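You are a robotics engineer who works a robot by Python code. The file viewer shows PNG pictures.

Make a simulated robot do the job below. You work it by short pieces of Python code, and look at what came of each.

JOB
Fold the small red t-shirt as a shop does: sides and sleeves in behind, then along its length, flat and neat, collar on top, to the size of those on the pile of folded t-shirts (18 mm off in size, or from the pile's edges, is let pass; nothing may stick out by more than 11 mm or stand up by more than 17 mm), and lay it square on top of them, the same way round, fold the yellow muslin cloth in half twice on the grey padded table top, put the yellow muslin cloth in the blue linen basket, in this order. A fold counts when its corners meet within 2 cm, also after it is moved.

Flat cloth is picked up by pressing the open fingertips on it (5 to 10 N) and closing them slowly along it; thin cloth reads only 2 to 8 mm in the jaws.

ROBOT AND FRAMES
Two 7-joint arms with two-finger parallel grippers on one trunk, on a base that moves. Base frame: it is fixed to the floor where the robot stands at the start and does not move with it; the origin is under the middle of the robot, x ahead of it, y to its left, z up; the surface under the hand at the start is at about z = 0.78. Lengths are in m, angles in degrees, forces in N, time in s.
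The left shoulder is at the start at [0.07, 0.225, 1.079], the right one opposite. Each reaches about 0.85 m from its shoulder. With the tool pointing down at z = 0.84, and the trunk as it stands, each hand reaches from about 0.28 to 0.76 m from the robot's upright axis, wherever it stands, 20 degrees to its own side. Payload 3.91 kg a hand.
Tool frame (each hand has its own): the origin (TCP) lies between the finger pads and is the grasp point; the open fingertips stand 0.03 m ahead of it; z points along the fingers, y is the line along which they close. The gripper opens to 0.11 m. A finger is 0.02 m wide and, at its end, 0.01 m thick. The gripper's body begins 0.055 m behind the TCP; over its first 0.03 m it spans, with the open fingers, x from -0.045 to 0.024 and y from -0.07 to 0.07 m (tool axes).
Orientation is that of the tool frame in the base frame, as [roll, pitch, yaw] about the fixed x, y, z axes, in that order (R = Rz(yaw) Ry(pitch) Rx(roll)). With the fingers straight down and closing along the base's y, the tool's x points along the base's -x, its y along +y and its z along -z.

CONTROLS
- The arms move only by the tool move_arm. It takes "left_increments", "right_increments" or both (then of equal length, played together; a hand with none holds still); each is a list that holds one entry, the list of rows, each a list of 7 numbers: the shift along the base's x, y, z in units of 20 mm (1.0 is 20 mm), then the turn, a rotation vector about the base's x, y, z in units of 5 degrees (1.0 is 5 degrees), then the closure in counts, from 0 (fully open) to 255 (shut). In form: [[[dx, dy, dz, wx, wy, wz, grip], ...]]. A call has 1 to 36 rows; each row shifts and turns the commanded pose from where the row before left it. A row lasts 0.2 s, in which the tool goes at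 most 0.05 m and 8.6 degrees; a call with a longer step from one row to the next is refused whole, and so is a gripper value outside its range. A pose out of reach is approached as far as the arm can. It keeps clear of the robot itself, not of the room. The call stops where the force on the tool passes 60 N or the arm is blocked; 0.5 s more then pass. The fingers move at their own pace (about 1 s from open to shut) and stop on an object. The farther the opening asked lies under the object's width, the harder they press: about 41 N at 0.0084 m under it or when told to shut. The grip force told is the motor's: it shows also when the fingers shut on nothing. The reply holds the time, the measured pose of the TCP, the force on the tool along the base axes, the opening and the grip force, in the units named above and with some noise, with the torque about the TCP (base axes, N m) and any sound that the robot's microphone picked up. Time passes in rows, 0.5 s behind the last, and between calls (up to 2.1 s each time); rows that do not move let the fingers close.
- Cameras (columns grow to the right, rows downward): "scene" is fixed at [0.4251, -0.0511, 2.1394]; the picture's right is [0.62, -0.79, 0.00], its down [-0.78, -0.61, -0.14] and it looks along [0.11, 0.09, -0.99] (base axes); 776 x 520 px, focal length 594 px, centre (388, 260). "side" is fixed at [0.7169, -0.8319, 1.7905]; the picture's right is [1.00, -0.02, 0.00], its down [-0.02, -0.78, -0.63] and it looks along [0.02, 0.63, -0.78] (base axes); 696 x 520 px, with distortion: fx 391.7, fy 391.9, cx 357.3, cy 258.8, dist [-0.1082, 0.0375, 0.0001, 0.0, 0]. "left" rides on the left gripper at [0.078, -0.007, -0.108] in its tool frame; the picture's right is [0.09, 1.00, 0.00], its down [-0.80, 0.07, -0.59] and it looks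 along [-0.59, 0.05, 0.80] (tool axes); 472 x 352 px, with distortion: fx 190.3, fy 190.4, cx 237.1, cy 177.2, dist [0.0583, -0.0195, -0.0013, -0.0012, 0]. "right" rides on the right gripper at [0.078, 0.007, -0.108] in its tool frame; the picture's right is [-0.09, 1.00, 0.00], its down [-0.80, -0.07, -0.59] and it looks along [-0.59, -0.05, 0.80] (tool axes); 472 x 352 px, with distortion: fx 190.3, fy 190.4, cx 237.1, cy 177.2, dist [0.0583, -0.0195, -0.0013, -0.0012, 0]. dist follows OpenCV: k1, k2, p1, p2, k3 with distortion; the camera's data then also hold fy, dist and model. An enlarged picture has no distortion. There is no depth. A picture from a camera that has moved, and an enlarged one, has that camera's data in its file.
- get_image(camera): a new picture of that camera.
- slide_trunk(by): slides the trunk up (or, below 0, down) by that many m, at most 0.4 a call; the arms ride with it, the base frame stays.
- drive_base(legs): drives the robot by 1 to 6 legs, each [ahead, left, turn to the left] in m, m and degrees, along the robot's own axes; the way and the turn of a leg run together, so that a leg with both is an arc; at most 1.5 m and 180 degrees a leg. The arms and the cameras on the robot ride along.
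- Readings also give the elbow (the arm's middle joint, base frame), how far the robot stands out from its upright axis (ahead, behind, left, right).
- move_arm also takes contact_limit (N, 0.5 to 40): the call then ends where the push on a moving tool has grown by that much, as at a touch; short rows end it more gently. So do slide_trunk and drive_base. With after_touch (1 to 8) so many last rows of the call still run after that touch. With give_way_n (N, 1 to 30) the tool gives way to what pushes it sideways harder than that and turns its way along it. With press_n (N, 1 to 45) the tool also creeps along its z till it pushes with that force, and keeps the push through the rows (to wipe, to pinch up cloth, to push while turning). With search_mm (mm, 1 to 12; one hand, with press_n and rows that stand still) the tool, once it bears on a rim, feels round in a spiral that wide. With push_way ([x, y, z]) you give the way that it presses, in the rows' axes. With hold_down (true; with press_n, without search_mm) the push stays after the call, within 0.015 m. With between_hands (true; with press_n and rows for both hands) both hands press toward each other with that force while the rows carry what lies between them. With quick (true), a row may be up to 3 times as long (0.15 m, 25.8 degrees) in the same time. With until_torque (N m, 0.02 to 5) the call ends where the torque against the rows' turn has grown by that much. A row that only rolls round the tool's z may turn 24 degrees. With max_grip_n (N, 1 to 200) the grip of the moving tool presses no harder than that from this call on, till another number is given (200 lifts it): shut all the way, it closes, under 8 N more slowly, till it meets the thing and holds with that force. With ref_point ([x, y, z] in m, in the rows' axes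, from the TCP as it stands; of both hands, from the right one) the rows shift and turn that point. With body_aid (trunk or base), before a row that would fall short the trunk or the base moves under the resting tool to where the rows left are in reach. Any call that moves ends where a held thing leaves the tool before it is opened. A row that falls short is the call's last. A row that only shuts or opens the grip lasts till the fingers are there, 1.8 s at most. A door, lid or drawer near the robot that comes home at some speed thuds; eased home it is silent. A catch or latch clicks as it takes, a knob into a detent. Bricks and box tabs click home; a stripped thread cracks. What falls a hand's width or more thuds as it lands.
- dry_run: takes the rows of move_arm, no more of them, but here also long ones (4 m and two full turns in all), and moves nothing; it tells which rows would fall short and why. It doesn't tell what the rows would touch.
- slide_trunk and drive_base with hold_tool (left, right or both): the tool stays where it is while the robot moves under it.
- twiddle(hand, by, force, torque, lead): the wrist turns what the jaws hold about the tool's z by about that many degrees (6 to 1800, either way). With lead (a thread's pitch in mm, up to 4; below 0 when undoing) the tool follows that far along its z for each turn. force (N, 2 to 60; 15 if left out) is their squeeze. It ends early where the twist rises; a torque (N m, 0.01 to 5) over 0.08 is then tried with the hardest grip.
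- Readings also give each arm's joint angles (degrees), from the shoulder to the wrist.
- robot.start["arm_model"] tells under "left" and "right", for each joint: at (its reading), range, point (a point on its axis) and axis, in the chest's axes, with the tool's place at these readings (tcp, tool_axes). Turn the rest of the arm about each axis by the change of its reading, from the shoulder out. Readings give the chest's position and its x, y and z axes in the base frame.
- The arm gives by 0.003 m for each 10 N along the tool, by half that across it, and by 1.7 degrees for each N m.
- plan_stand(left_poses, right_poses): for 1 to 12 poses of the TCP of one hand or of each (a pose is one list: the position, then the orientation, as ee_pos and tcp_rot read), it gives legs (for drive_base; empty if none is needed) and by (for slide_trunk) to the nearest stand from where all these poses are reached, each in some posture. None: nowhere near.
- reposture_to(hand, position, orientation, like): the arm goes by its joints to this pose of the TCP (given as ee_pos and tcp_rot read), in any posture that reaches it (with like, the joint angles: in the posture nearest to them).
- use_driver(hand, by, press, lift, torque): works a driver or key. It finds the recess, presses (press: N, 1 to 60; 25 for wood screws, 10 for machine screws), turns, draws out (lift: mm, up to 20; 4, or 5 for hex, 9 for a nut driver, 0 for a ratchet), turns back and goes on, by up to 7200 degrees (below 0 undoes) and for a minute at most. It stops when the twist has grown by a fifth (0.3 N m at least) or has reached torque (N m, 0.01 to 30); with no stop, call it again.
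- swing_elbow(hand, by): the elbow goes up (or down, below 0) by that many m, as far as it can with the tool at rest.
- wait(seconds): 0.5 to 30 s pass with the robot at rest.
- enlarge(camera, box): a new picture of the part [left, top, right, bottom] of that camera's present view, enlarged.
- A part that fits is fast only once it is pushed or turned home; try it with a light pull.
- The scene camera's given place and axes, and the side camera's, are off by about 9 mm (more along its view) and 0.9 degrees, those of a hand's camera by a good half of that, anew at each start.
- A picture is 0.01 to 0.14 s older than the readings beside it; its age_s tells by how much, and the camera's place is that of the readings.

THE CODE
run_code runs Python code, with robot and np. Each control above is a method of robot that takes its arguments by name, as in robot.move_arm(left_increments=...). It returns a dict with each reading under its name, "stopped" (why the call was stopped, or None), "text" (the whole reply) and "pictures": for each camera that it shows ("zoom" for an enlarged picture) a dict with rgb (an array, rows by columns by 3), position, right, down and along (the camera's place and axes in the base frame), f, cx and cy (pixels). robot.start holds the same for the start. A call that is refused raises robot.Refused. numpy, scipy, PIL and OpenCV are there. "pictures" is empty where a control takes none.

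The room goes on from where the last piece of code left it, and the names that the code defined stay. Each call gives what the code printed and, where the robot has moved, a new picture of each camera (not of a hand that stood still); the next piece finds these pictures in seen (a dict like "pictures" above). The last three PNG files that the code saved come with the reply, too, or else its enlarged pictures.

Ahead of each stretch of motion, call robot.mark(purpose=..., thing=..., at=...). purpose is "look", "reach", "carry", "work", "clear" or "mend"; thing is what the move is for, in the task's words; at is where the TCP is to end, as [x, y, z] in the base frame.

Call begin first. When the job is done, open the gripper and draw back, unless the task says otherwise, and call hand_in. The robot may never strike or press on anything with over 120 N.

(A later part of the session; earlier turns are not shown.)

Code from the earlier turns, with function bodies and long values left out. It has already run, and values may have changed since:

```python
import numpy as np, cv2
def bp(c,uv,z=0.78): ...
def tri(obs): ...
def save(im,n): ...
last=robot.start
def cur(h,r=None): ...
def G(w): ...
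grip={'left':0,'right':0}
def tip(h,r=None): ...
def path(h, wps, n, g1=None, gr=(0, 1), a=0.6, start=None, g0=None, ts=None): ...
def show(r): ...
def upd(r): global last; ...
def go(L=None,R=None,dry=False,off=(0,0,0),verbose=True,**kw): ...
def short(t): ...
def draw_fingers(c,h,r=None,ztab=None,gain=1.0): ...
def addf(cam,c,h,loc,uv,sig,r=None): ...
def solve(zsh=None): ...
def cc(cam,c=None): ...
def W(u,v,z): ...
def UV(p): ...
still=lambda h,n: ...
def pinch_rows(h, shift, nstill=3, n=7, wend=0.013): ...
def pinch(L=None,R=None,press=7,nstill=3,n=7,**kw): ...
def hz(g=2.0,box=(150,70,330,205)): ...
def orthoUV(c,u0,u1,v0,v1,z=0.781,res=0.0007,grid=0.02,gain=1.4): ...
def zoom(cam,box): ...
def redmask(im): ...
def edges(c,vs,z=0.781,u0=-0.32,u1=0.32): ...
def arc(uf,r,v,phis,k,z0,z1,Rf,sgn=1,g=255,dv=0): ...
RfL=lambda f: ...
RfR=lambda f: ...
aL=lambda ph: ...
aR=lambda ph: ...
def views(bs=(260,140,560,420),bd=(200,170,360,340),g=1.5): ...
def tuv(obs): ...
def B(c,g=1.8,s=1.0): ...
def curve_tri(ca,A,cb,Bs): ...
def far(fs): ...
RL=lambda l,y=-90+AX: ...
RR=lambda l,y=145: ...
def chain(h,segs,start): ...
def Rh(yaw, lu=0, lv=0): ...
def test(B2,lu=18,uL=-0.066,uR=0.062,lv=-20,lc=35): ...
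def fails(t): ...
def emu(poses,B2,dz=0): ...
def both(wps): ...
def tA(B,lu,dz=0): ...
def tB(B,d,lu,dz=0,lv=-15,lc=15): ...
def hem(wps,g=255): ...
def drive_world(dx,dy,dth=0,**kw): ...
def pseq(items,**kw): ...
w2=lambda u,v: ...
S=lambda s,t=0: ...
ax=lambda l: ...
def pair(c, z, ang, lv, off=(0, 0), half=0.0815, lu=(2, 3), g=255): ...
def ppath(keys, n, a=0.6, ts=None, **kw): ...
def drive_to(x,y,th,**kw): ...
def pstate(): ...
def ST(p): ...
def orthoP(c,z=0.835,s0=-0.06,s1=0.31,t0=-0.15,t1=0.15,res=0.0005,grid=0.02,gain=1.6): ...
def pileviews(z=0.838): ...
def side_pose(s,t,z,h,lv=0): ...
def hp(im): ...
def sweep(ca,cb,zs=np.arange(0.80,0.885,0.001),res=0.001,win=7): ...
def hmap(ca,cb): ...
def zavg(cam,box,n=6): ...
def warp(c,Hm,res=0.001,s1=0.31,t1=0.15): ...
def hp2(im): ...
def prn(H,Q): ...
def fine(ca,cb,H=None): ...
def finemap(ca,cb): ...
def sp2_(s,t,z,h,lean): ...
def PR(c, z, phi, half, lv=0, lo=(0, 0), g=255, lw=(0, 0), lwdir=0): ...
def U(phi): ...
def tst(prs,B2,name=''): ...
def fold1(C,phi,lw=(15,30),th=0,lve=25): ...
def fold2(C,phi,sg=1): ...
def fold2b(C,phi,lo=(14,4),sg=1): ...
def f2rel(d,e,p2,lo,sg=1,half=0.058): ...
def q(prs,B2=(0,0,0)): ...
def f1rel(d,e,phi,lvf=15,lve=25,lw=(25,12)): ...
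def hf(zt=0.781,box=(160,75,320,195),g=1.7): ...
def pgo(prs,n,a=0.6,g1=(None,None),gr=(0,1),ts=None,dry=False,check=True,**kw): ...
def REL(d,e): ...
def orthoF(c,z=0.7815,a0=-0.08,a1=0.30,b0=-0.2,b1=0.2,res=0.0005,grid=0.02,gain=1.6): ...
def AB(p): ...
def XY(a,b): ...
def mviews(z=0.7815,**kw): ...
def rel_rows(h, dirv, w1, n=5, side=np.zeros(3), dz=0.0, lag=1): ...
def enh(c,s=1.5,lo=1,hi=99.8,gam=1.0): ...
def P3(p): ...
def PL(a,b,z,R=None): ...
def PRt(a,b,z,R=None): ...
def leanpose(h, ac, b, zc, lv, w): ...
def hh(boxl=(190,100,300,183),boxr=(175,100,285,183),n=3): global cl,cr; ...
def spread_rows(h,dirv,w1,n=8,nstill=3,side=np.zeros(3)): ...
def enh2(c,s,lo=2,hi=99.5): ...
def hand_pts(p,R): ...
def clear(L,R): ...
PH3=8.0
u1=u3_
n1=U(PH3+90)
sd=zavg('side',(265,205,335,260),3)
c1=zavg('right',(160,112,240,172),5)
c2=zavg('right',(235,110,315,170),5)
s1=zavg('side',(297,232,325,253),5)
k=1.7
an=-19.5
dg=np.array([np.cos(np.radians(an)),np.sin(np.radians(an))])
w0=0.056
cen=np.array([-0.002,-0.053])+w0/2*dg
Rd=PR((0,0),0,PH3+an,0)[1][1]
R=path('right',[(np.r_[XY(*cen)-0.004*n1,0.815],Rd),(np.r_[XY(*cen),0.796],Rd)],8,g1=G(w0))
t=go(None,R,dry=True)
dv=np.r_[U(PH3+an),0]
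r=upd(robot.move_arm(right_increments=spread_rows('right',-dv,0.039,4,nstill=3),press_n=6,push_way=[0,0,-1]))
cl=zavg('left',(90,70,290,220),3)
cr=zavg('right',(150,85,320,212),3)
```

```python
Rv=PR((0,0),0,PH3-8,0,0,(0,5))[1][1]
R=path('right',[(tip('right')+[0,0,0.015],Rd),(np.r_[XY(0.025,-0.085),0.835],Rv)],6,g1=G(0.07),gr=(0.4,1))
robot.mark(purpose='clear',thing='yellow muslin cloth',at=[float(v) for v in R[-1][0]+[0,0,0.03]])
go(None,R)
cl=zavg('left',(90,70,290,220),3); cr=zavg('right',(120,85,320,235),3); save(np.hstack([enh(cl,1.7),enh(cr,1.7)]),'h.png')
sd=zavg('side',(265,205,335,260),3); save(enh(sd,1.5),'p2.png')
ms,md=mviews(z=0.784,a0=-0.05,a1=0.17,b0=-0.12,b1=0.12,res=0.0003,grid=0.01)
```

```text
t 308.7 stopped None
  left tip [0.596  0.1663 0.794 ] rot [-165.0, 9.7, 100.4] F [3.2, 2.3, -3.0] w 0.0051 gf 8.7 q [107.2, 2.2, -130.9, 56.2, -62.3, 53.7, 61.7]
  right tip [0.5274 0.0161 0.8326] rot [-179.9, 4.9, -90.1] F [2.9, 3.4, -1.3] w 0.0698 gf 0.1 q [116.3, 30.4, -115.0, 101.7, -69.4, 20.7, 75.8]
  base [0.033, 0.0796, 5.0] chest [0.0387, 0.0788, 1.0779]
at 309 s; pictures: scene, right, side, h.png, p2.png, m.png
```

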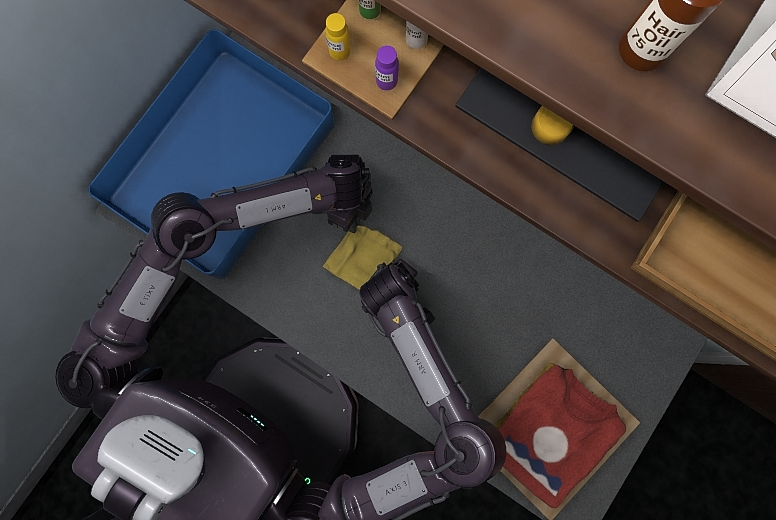

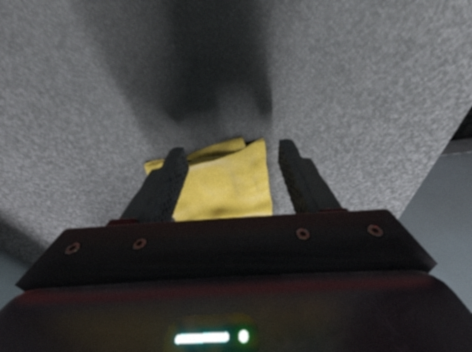

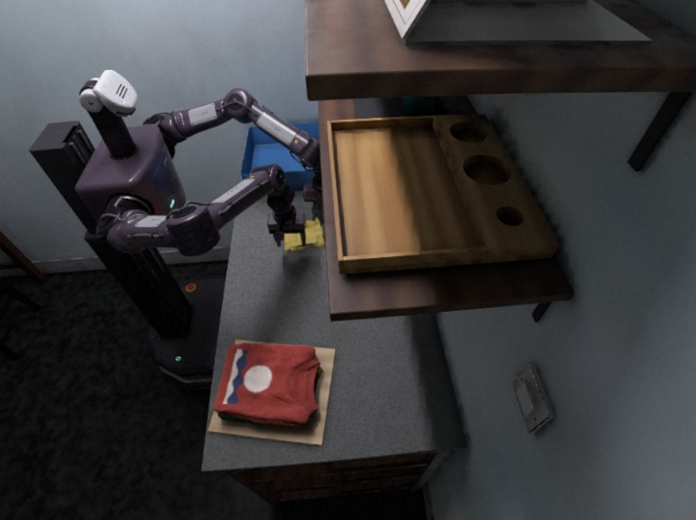

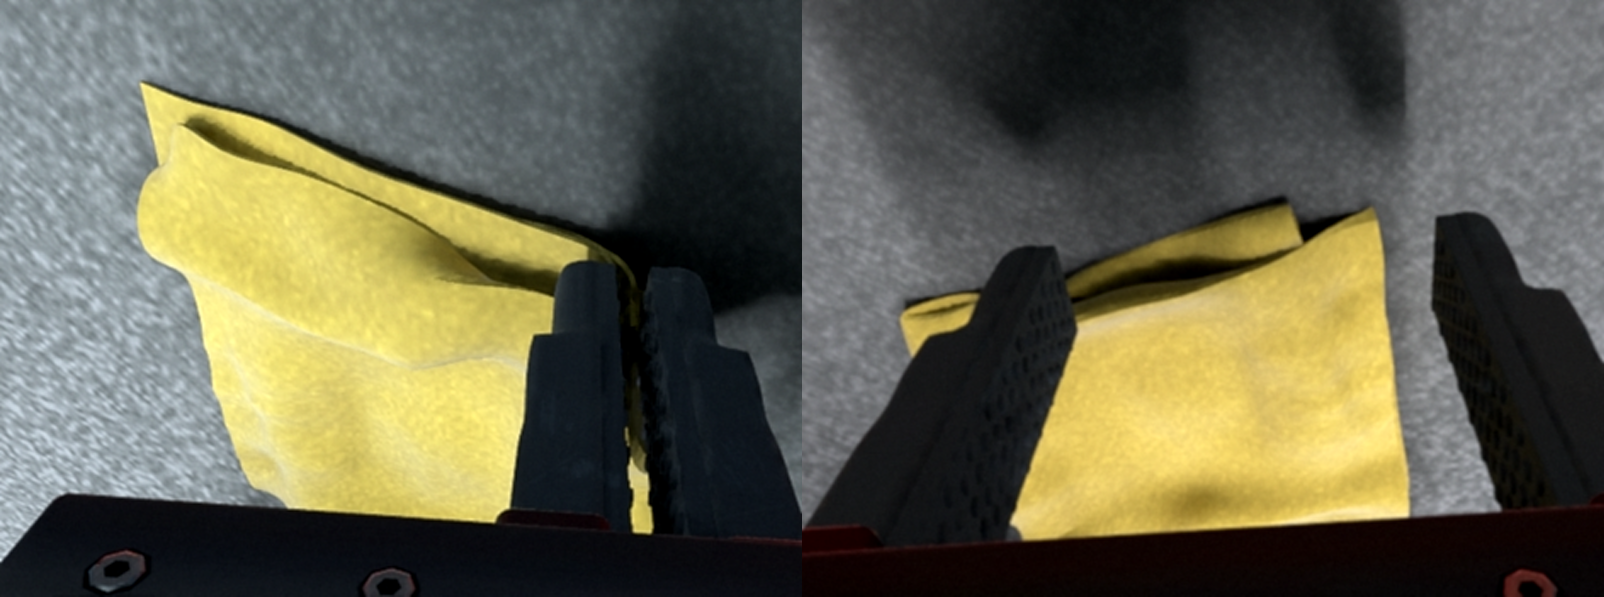

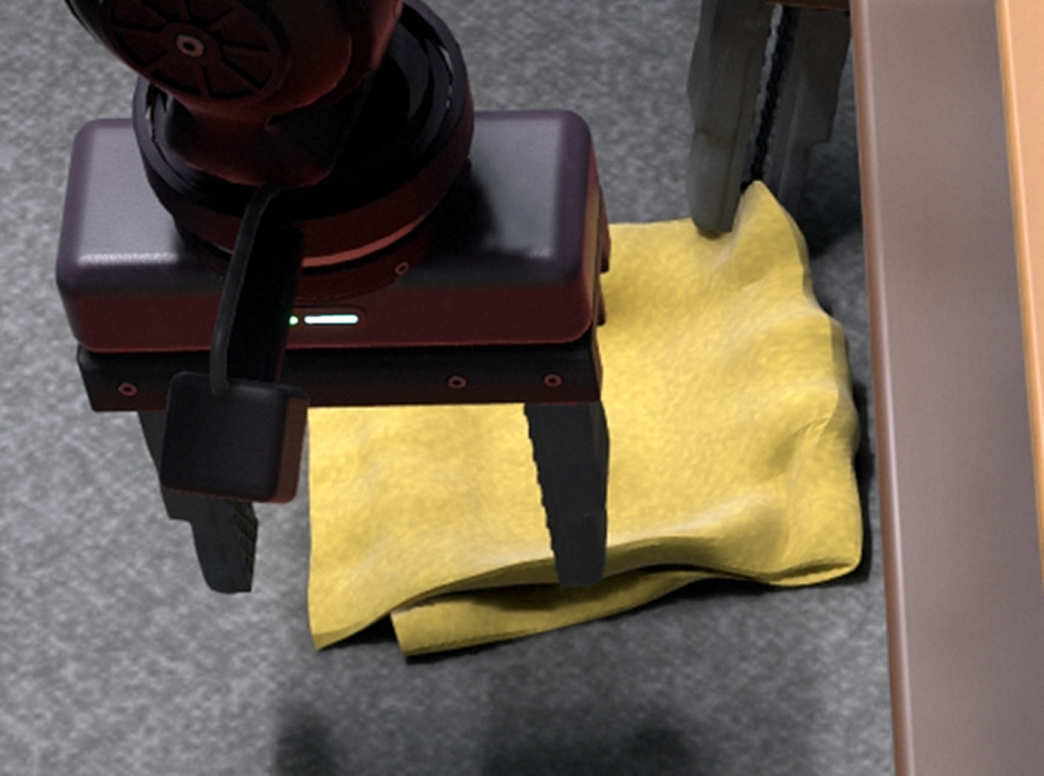

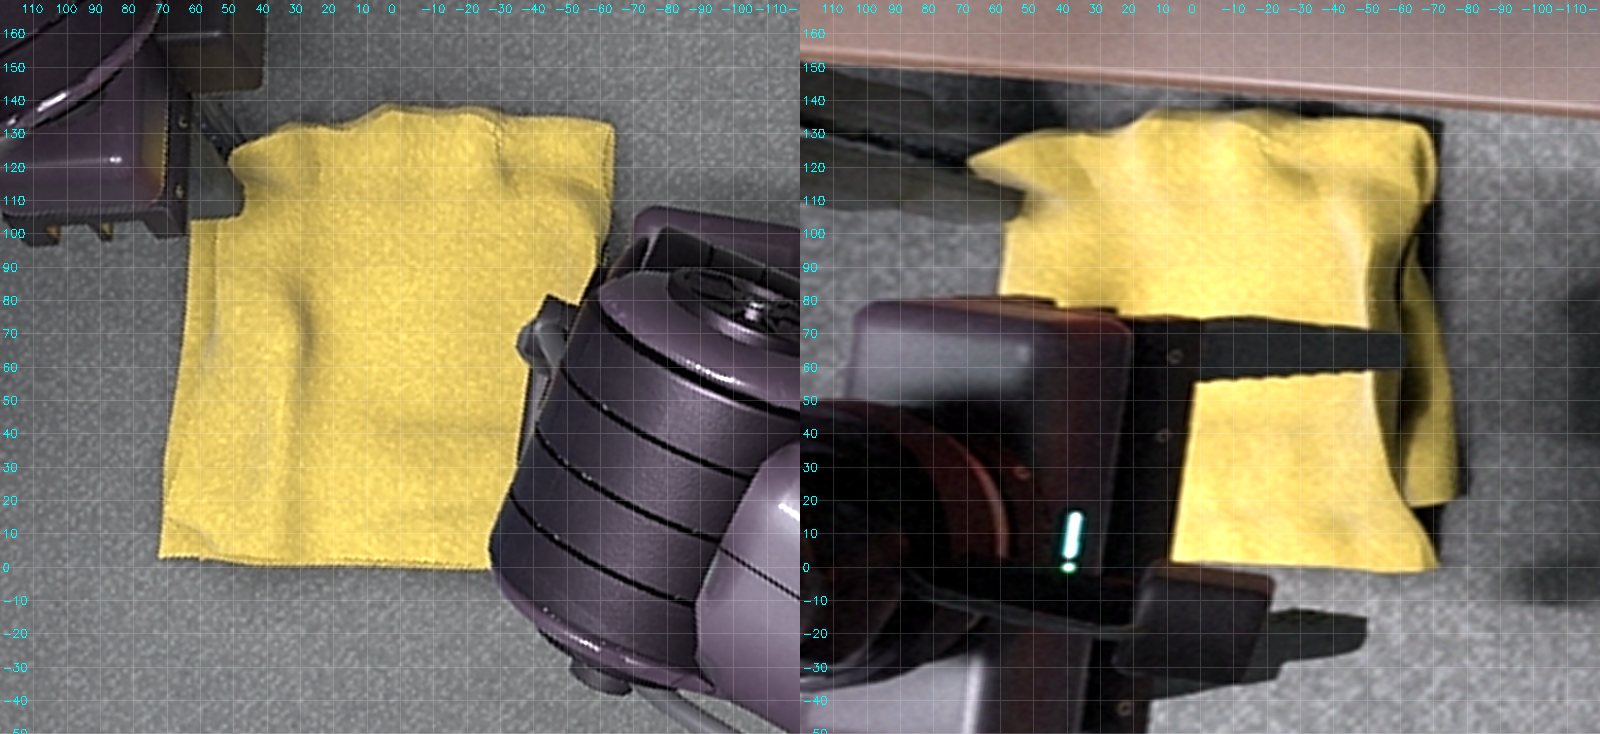

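```python
an=6.8; dg=np.array([np.cos(np.radians(an)),np.sin(np.radians(an))]); w0=0.073
cen=np.array([0.051,-0.0712])+w0/2*dg
Rd=PR((0,0),0,PH3+an,0,2.4)[1][1]
R=path('right',[(np.r_[XY(*cen)-0.004*n1-0.006*u1,0.82],Rd),(np.r_[XY(*cen),0.80],Rd)],7,g1=G(w0))
print('clear',clear([(tip('left'),cur('left')[1])]*len(R),R)); t=go(None,R,dry=True); print(short(t),fails(t))
if not fails(t):
    robot.mark(purpose='mend',thing='yellow muslin cloth',at=[float(v) for v in R[-1][0]+[0,0,0.03]])
    go(None,R)
    c=zoom('right',(150,85,320,212)); save(cv2.resize(draw_fingers(c,'right',ztab=0.784,gain=1.7),None,fx=2.4,fy=2.4,interpolation=cv2.INTER_CUBIC),'h.png')
```

```text
clear 0.0566275471053231
OK {}
t 310.6 stopped None
  left tip [0.5958 0.1665 0.7941] rot [-165.0, 9.7, 100.4] F [3.0, 2.1, -3.1] w 0.0051 gf 8.9 q [107.3, 2.3, -130.9, 56.3, -62.4, 53.6, 61.7]
  right tip [0.5854 0.0451 0.7999] rot [-177.5, 0.0, -75.4] F [0.7, 1.6, -0.1] w 0.0729 gf 0.1 q [112.8, 16.0, -121.1, 84.6, -66.1, 21.6, 58.2]
  base [0.033, 0.0796, 5.0] chest [0.0387, 0.0792, 1.0778]
at 311 s; pictures: scene, right, side, h.png
```

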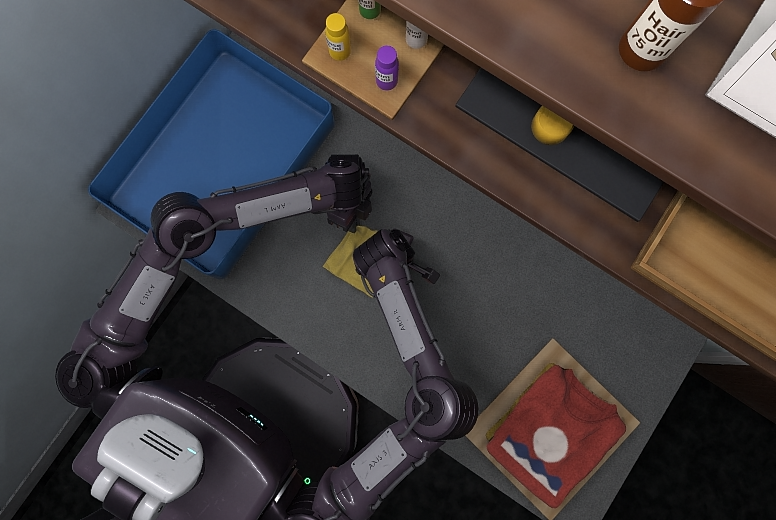

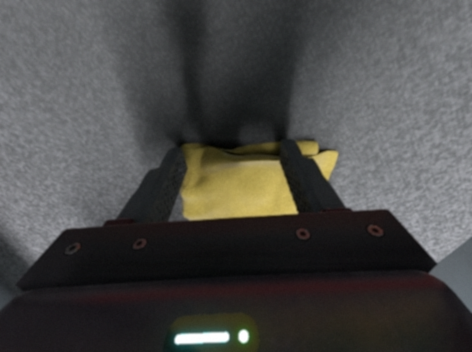

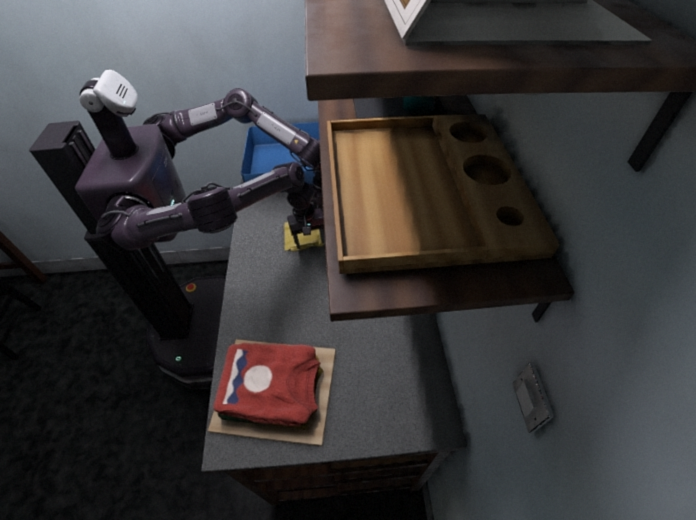

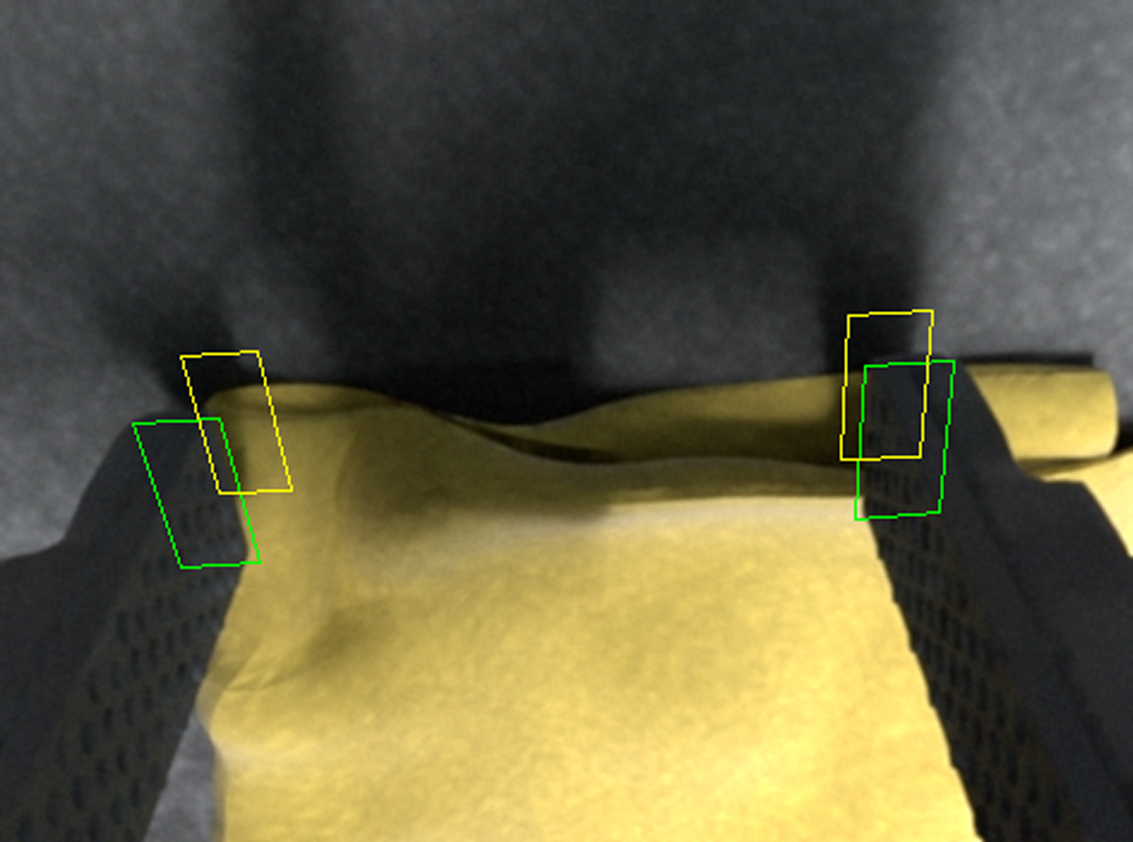

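```python
c_=XY(*cen)-0.0035*n1
go(None,path('right',[(np.r_[c_,0.794],Rd),(np.r_[c_,0.7848],Rd)],4,a=0.3))
dv=np.r_[U(PH3+an),0]
r=upd(robot.move_arm(right_increments=spread_rows('right',-dv,0.093,4,nstill=3),press_n=7,push_way=[0,0,-1])); grip['right']=G(0.093); show(r)
cl=zavg('left',(90,70,290,220),3); cr=zavg('right',(145,75,355,232),3); save(np.hstack([enh(cl,1.7),enh(cr,1.7)]),'h.png')
ms,md=mviews(z=0.784,a0=-0.05,a1=0.17,b0=-0.12,b1=0.12,res=0.0003,grid=0.01)
```

```text
t 311.9 stopped None
  left tip [0.5959 0.1665 0.794 ] rot [-165.0, 9.7, 100.4] F [3.0, 2.2, -3.1] w 0.0051 gf 9.3 q [107.3, 2.3, -130.9, 56.3, -62.4, 53.6, 61.7]
  right tip [0.5856 0.0406 0.7846] rot [-177.6, 0.0, -74.9] F [2.3, 0.2, -0.4] w 0.0722 gf 0.1 q [111.2, 16.5, -121.8, 84.5, -65.0, 20.3, 57.4]
  base [0.033, 0.0796, 5.0] chest [0.0388, 0.0792, 1.0778]
t 314.3 stopped None
  left tip [0.5958 0.1666 0.794 ] rot [-165.0, 9.7, 100.4] F [3.1, 2.0, -2.6] w 0.0051 gf 9.1 q [107.2, 2.3, -130.9, 56.2, -62.3, 53.6, 61.7]
  right tip [0.577  0.0391 0.7841] rot [-177.6, 0.1, -75.1] F [6.1, 2.5, 7.0] w 0.0932 gf 0.1 q [111.3, 17.7, -121.2, 87.0, -65.2, 19.2, 58.6]
  base [0.033, 0.0797, 5.0] chest [0.0386, 0.0794, 1.0778]
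at 315 s; pictures: scene, right, side, h.png, m.png
```

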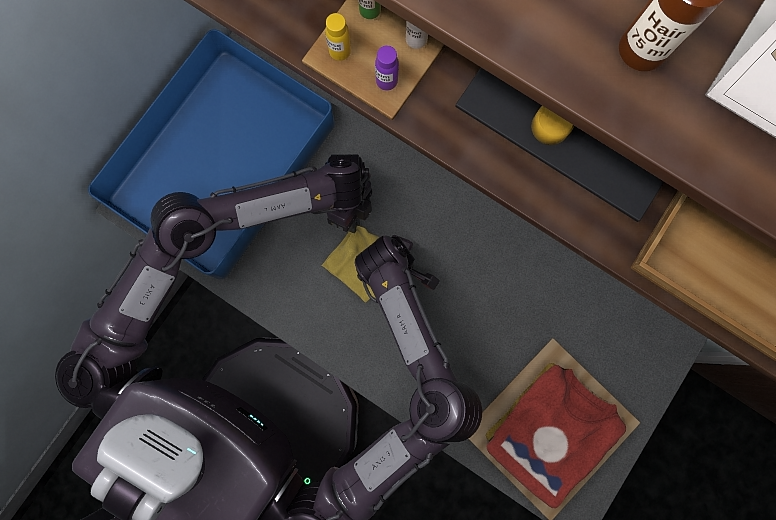

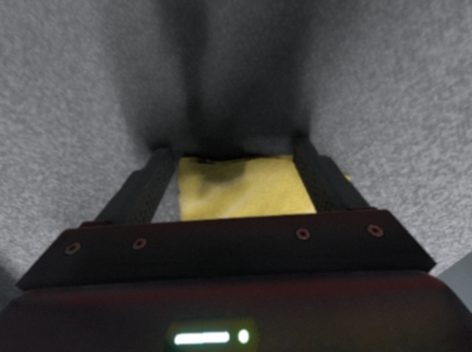

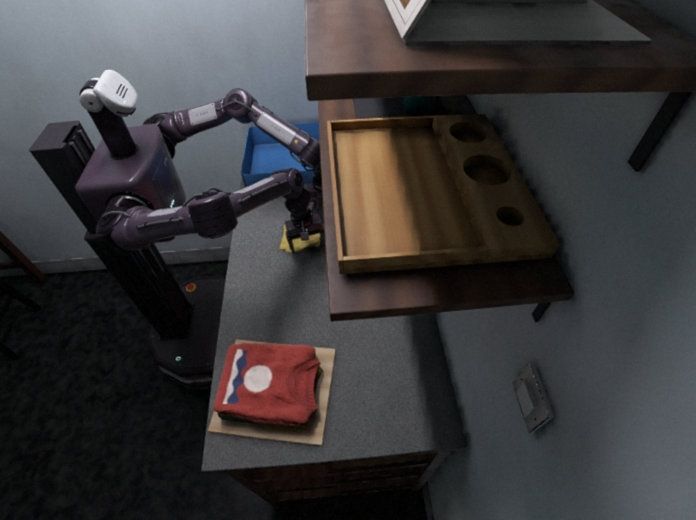

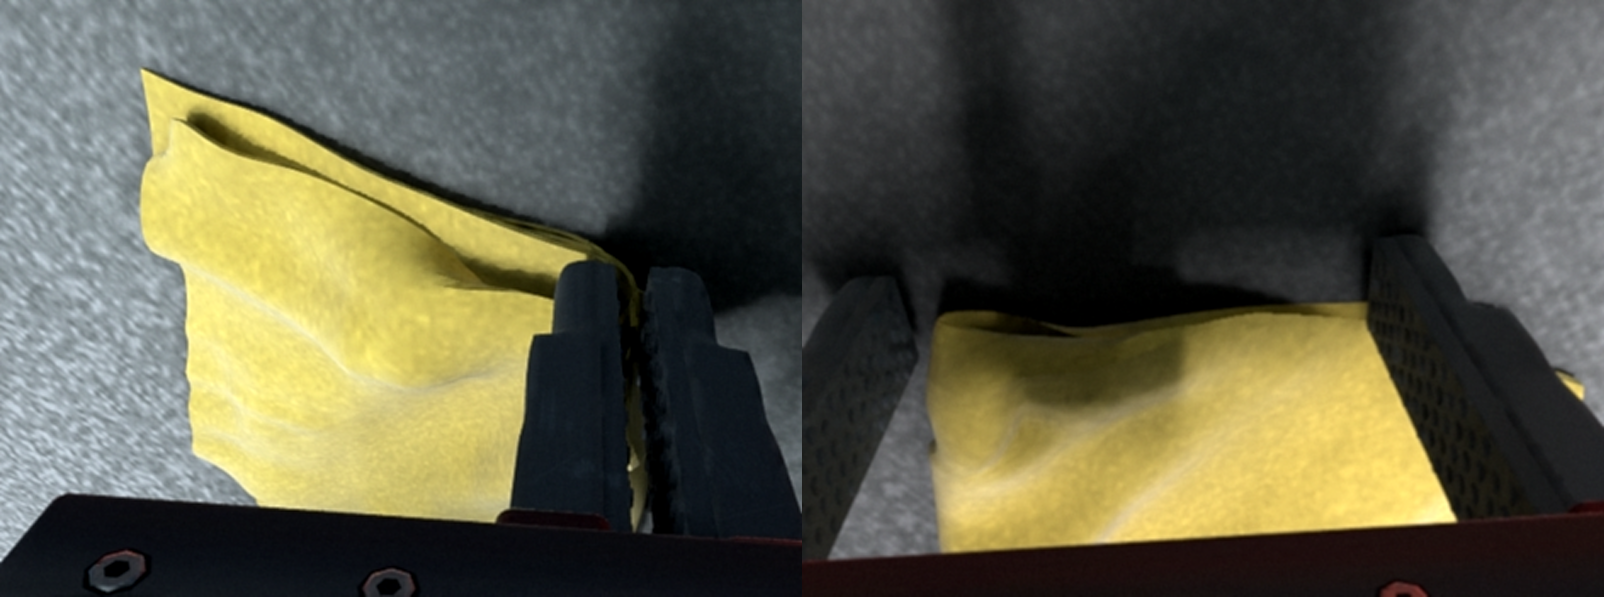

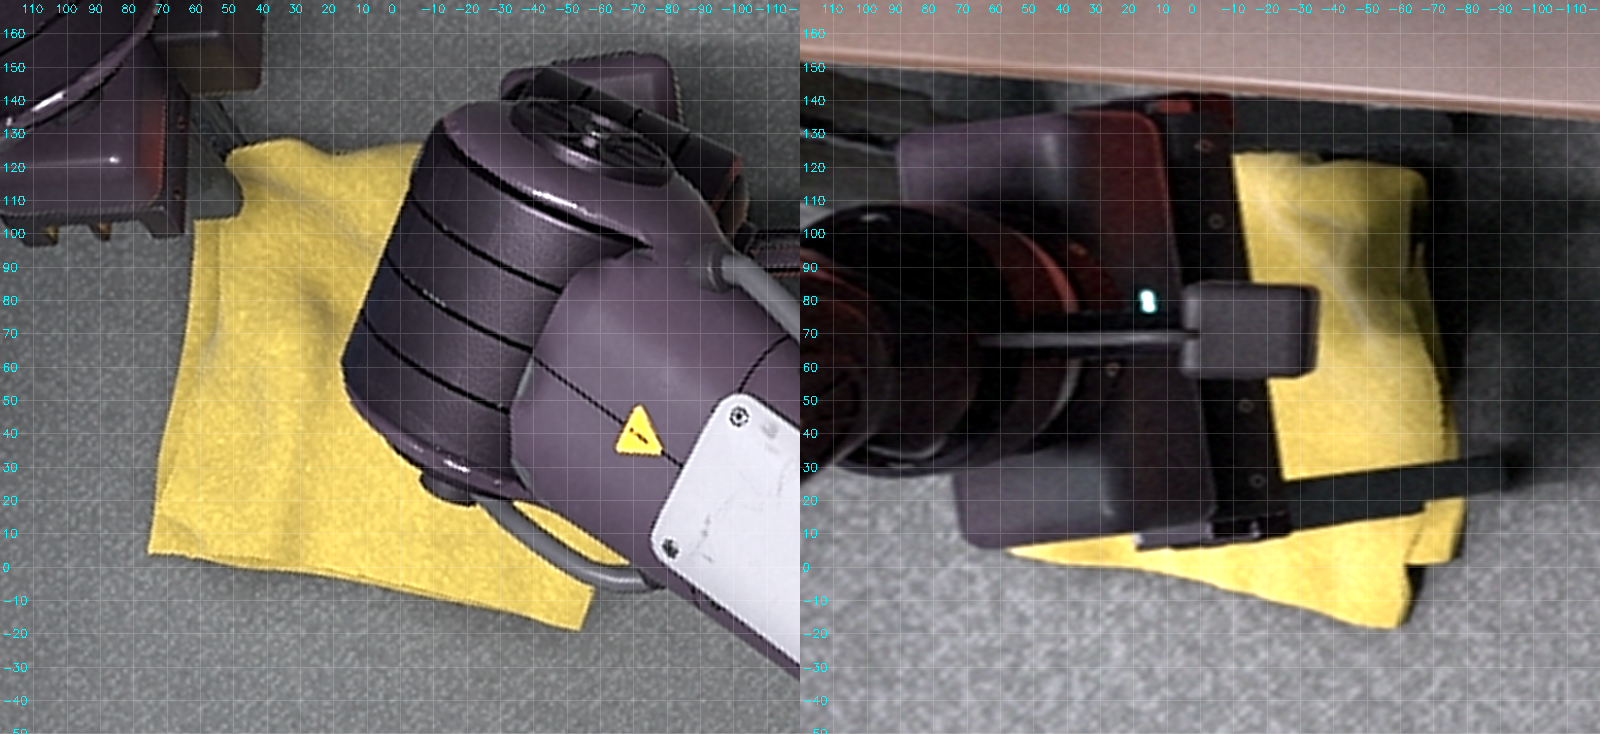

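```python
s1=zavg('side',(275,225,325,262),5); save(enh(s1,1.6),'p2.png')
c1=zavg('right',(160,125,360,200),4); save(enh(c1,2.5),'h.png')
print(AB(tip('right')), last['right_gripper_width'])
```

```text
[ 0.0785 -0.0709] 0.0932
at 315 s; pictures: p2.png, h.png
```

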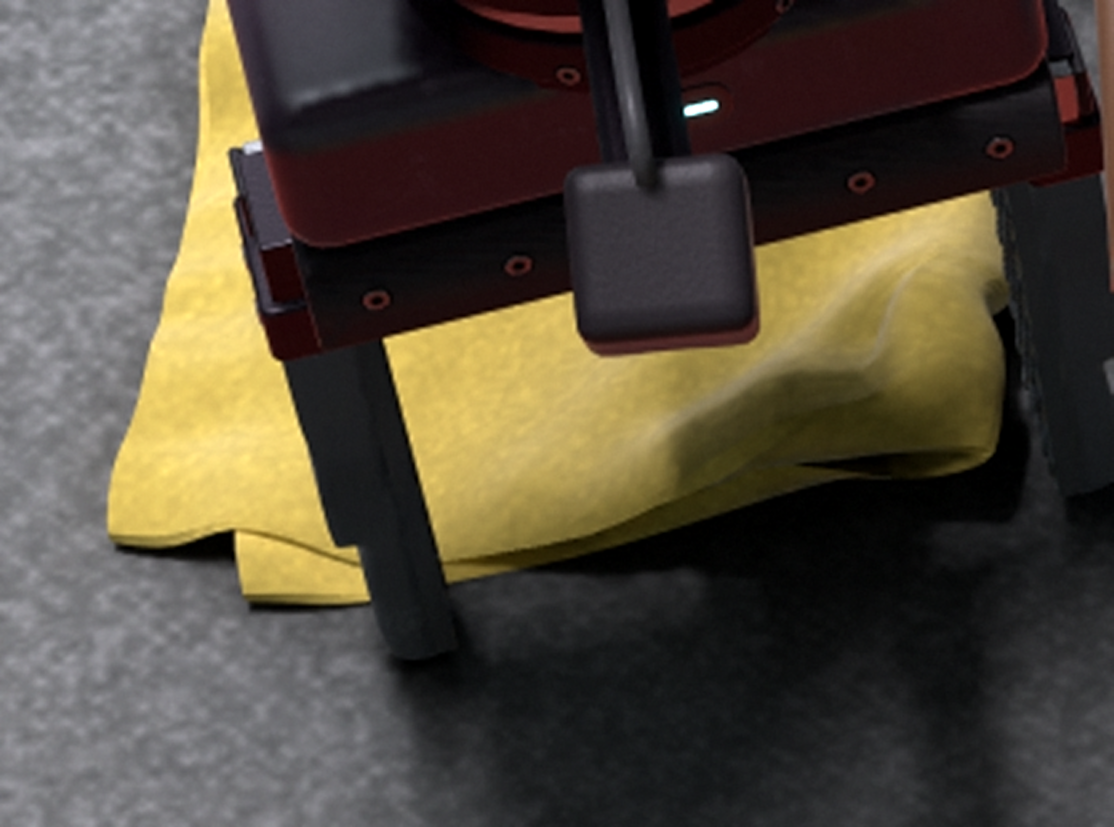

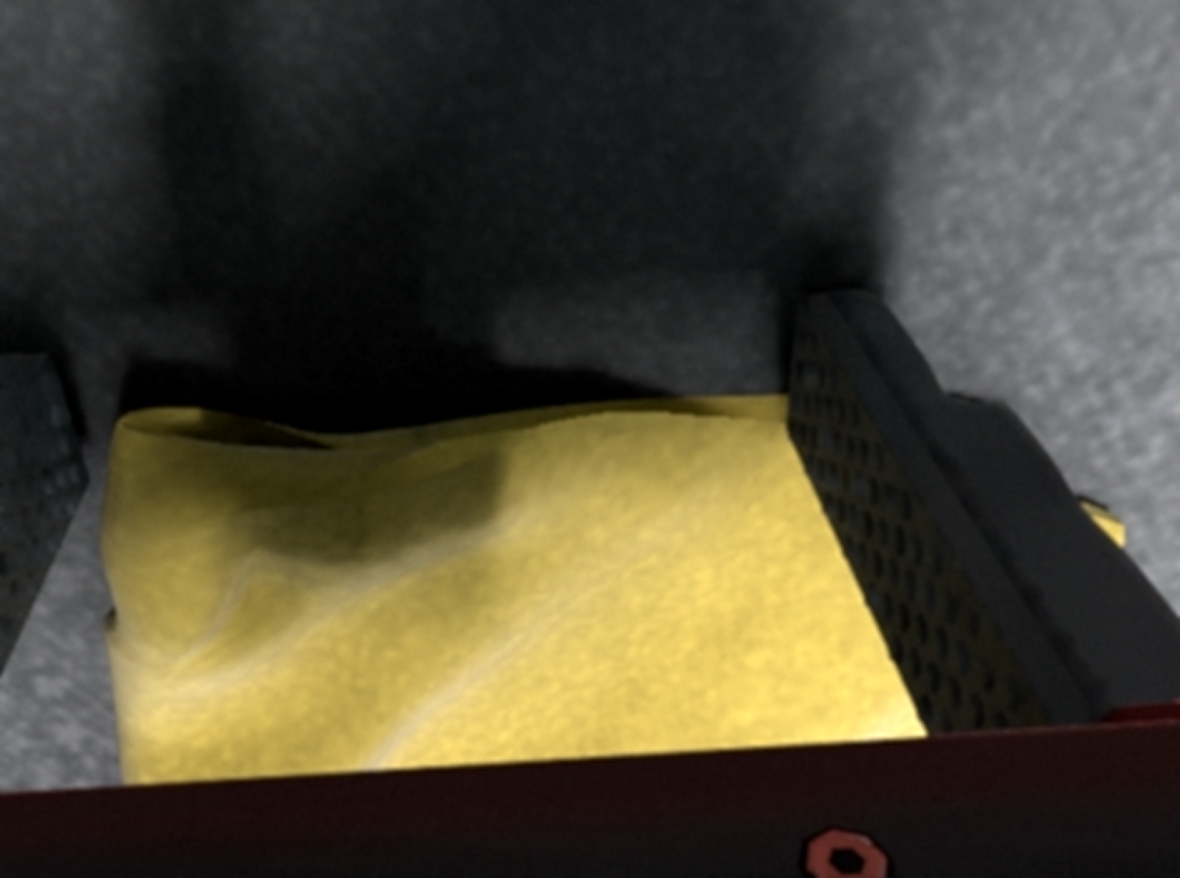

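```python
p0=tip('right')
R=path('right',[(p0+[0,0,0.012],Rd),(np.r_[XY(0.058,-0.085),0.818],Rd)],5,g1=G(0.075),gr=(0.4,1))
robot.mark(purpose='mend',thing='yellow muslin cloth',at=[float(v) for v in R[-1][0]+[0,0,0.03]])
go(None,R)
cr=zavg('right',(150,95,350,245),4); sd=zavg('side',(270,222,330,267),4)
save(enh(cr,2.6),'h.png'); save(enh(sd,1.6),'p2.png')
ms,md=mviews(z=0.784,a0=-0.05,a1=0.17,b0=-0.12,b1=0.12,res=0.0003,grid=0.01)
```

```text
t 316.2 stopped None
  left tip [0.596  0.1665 0.794 ] rot [-165.0, 9.7, 100.4] F [3.7, 2.3, -2.4] w 0.0051 gf 9.1 q [107.3, 2.3, -130.9, 56.2, -62.4, 53.7, 61.7]
  right tip [0.5573 0.0214 0.8146] rot [-177.6, -0.2, -75.0] F [0.6, 1.9, -0.8] w 0.0749 gf 0.2 q [115.5, 22.7, -119.2, 94.2, -68.4, 19.6, 59.7]
  base [0.033, 0.0796, 5.0] chest [0.0387, 0.0791, 1.0778]
at 316 s; pictures: scene, right, side, h.png, p2.png, m.png
```

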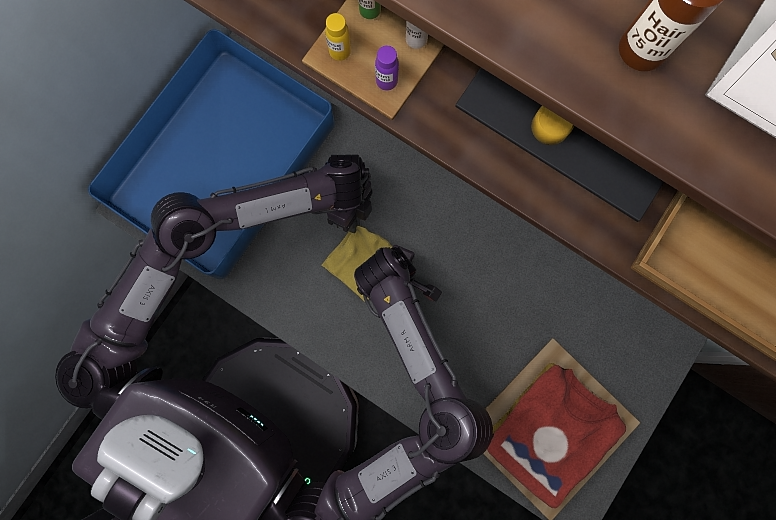

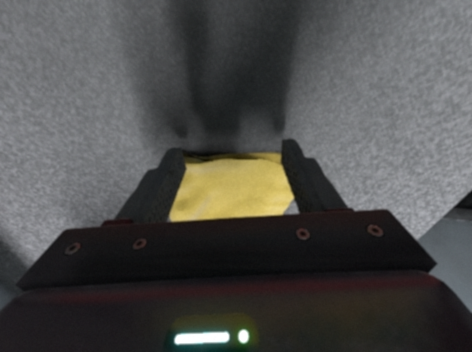

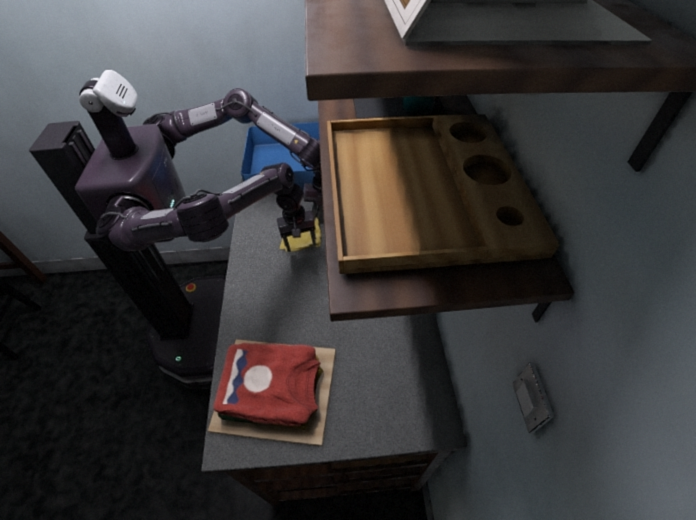

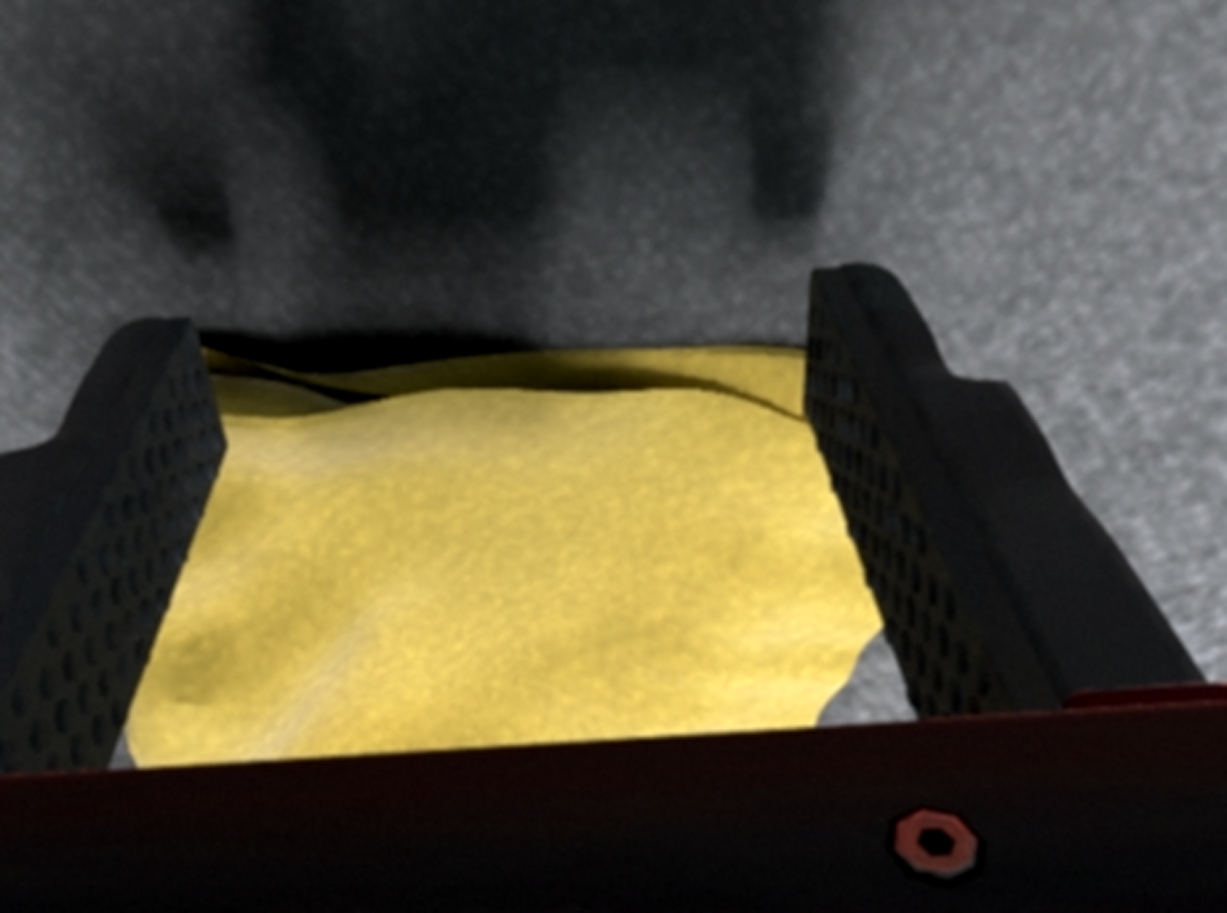

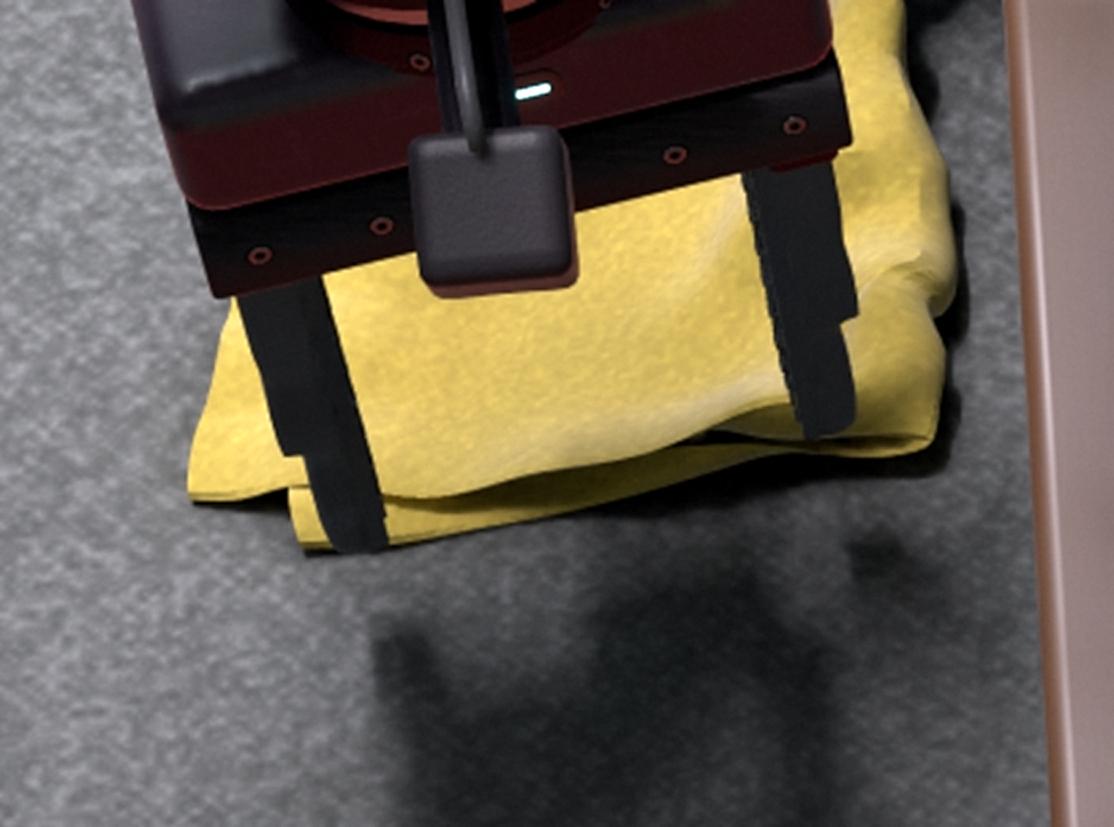

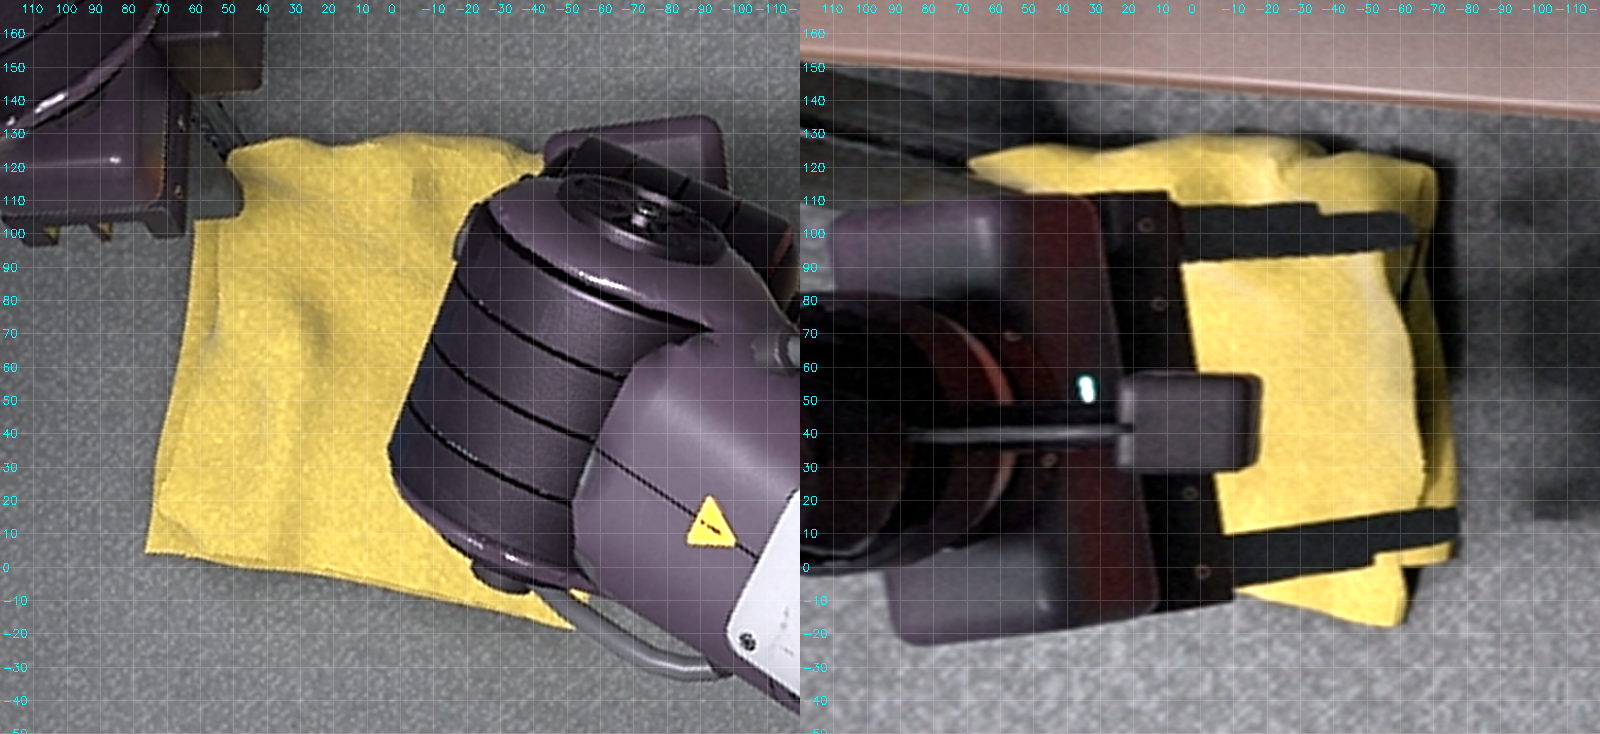

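```python
import inspect
print(grip, tip('left'), tip('right'))
```

```text
{'left': 255, 'right': 81} [0.596  0.1665 0.794 ] [0.5573 0.0214 0.8146]
at 316 s; pictures: none, as the robot has not moved
```

```python
s_,d_=mviews(z=0.784,a0=-0.05,a1=0.17,b0=-0.12,b1=0.12,res=0.0003,grid=0.01)
hf(zt=0.783,box=(130,50,350,215),g=1.6)
im=robot.get_image(camera='scene')['pictures']['scene']['rgb']; im2=robot.get_image(camera='side')['pictures']['side']['rgb']
save(np.hstack([im,im2]),'ov.png')
```

```text
at 316 s; pictures: m.png, hz.png, ov.png
```

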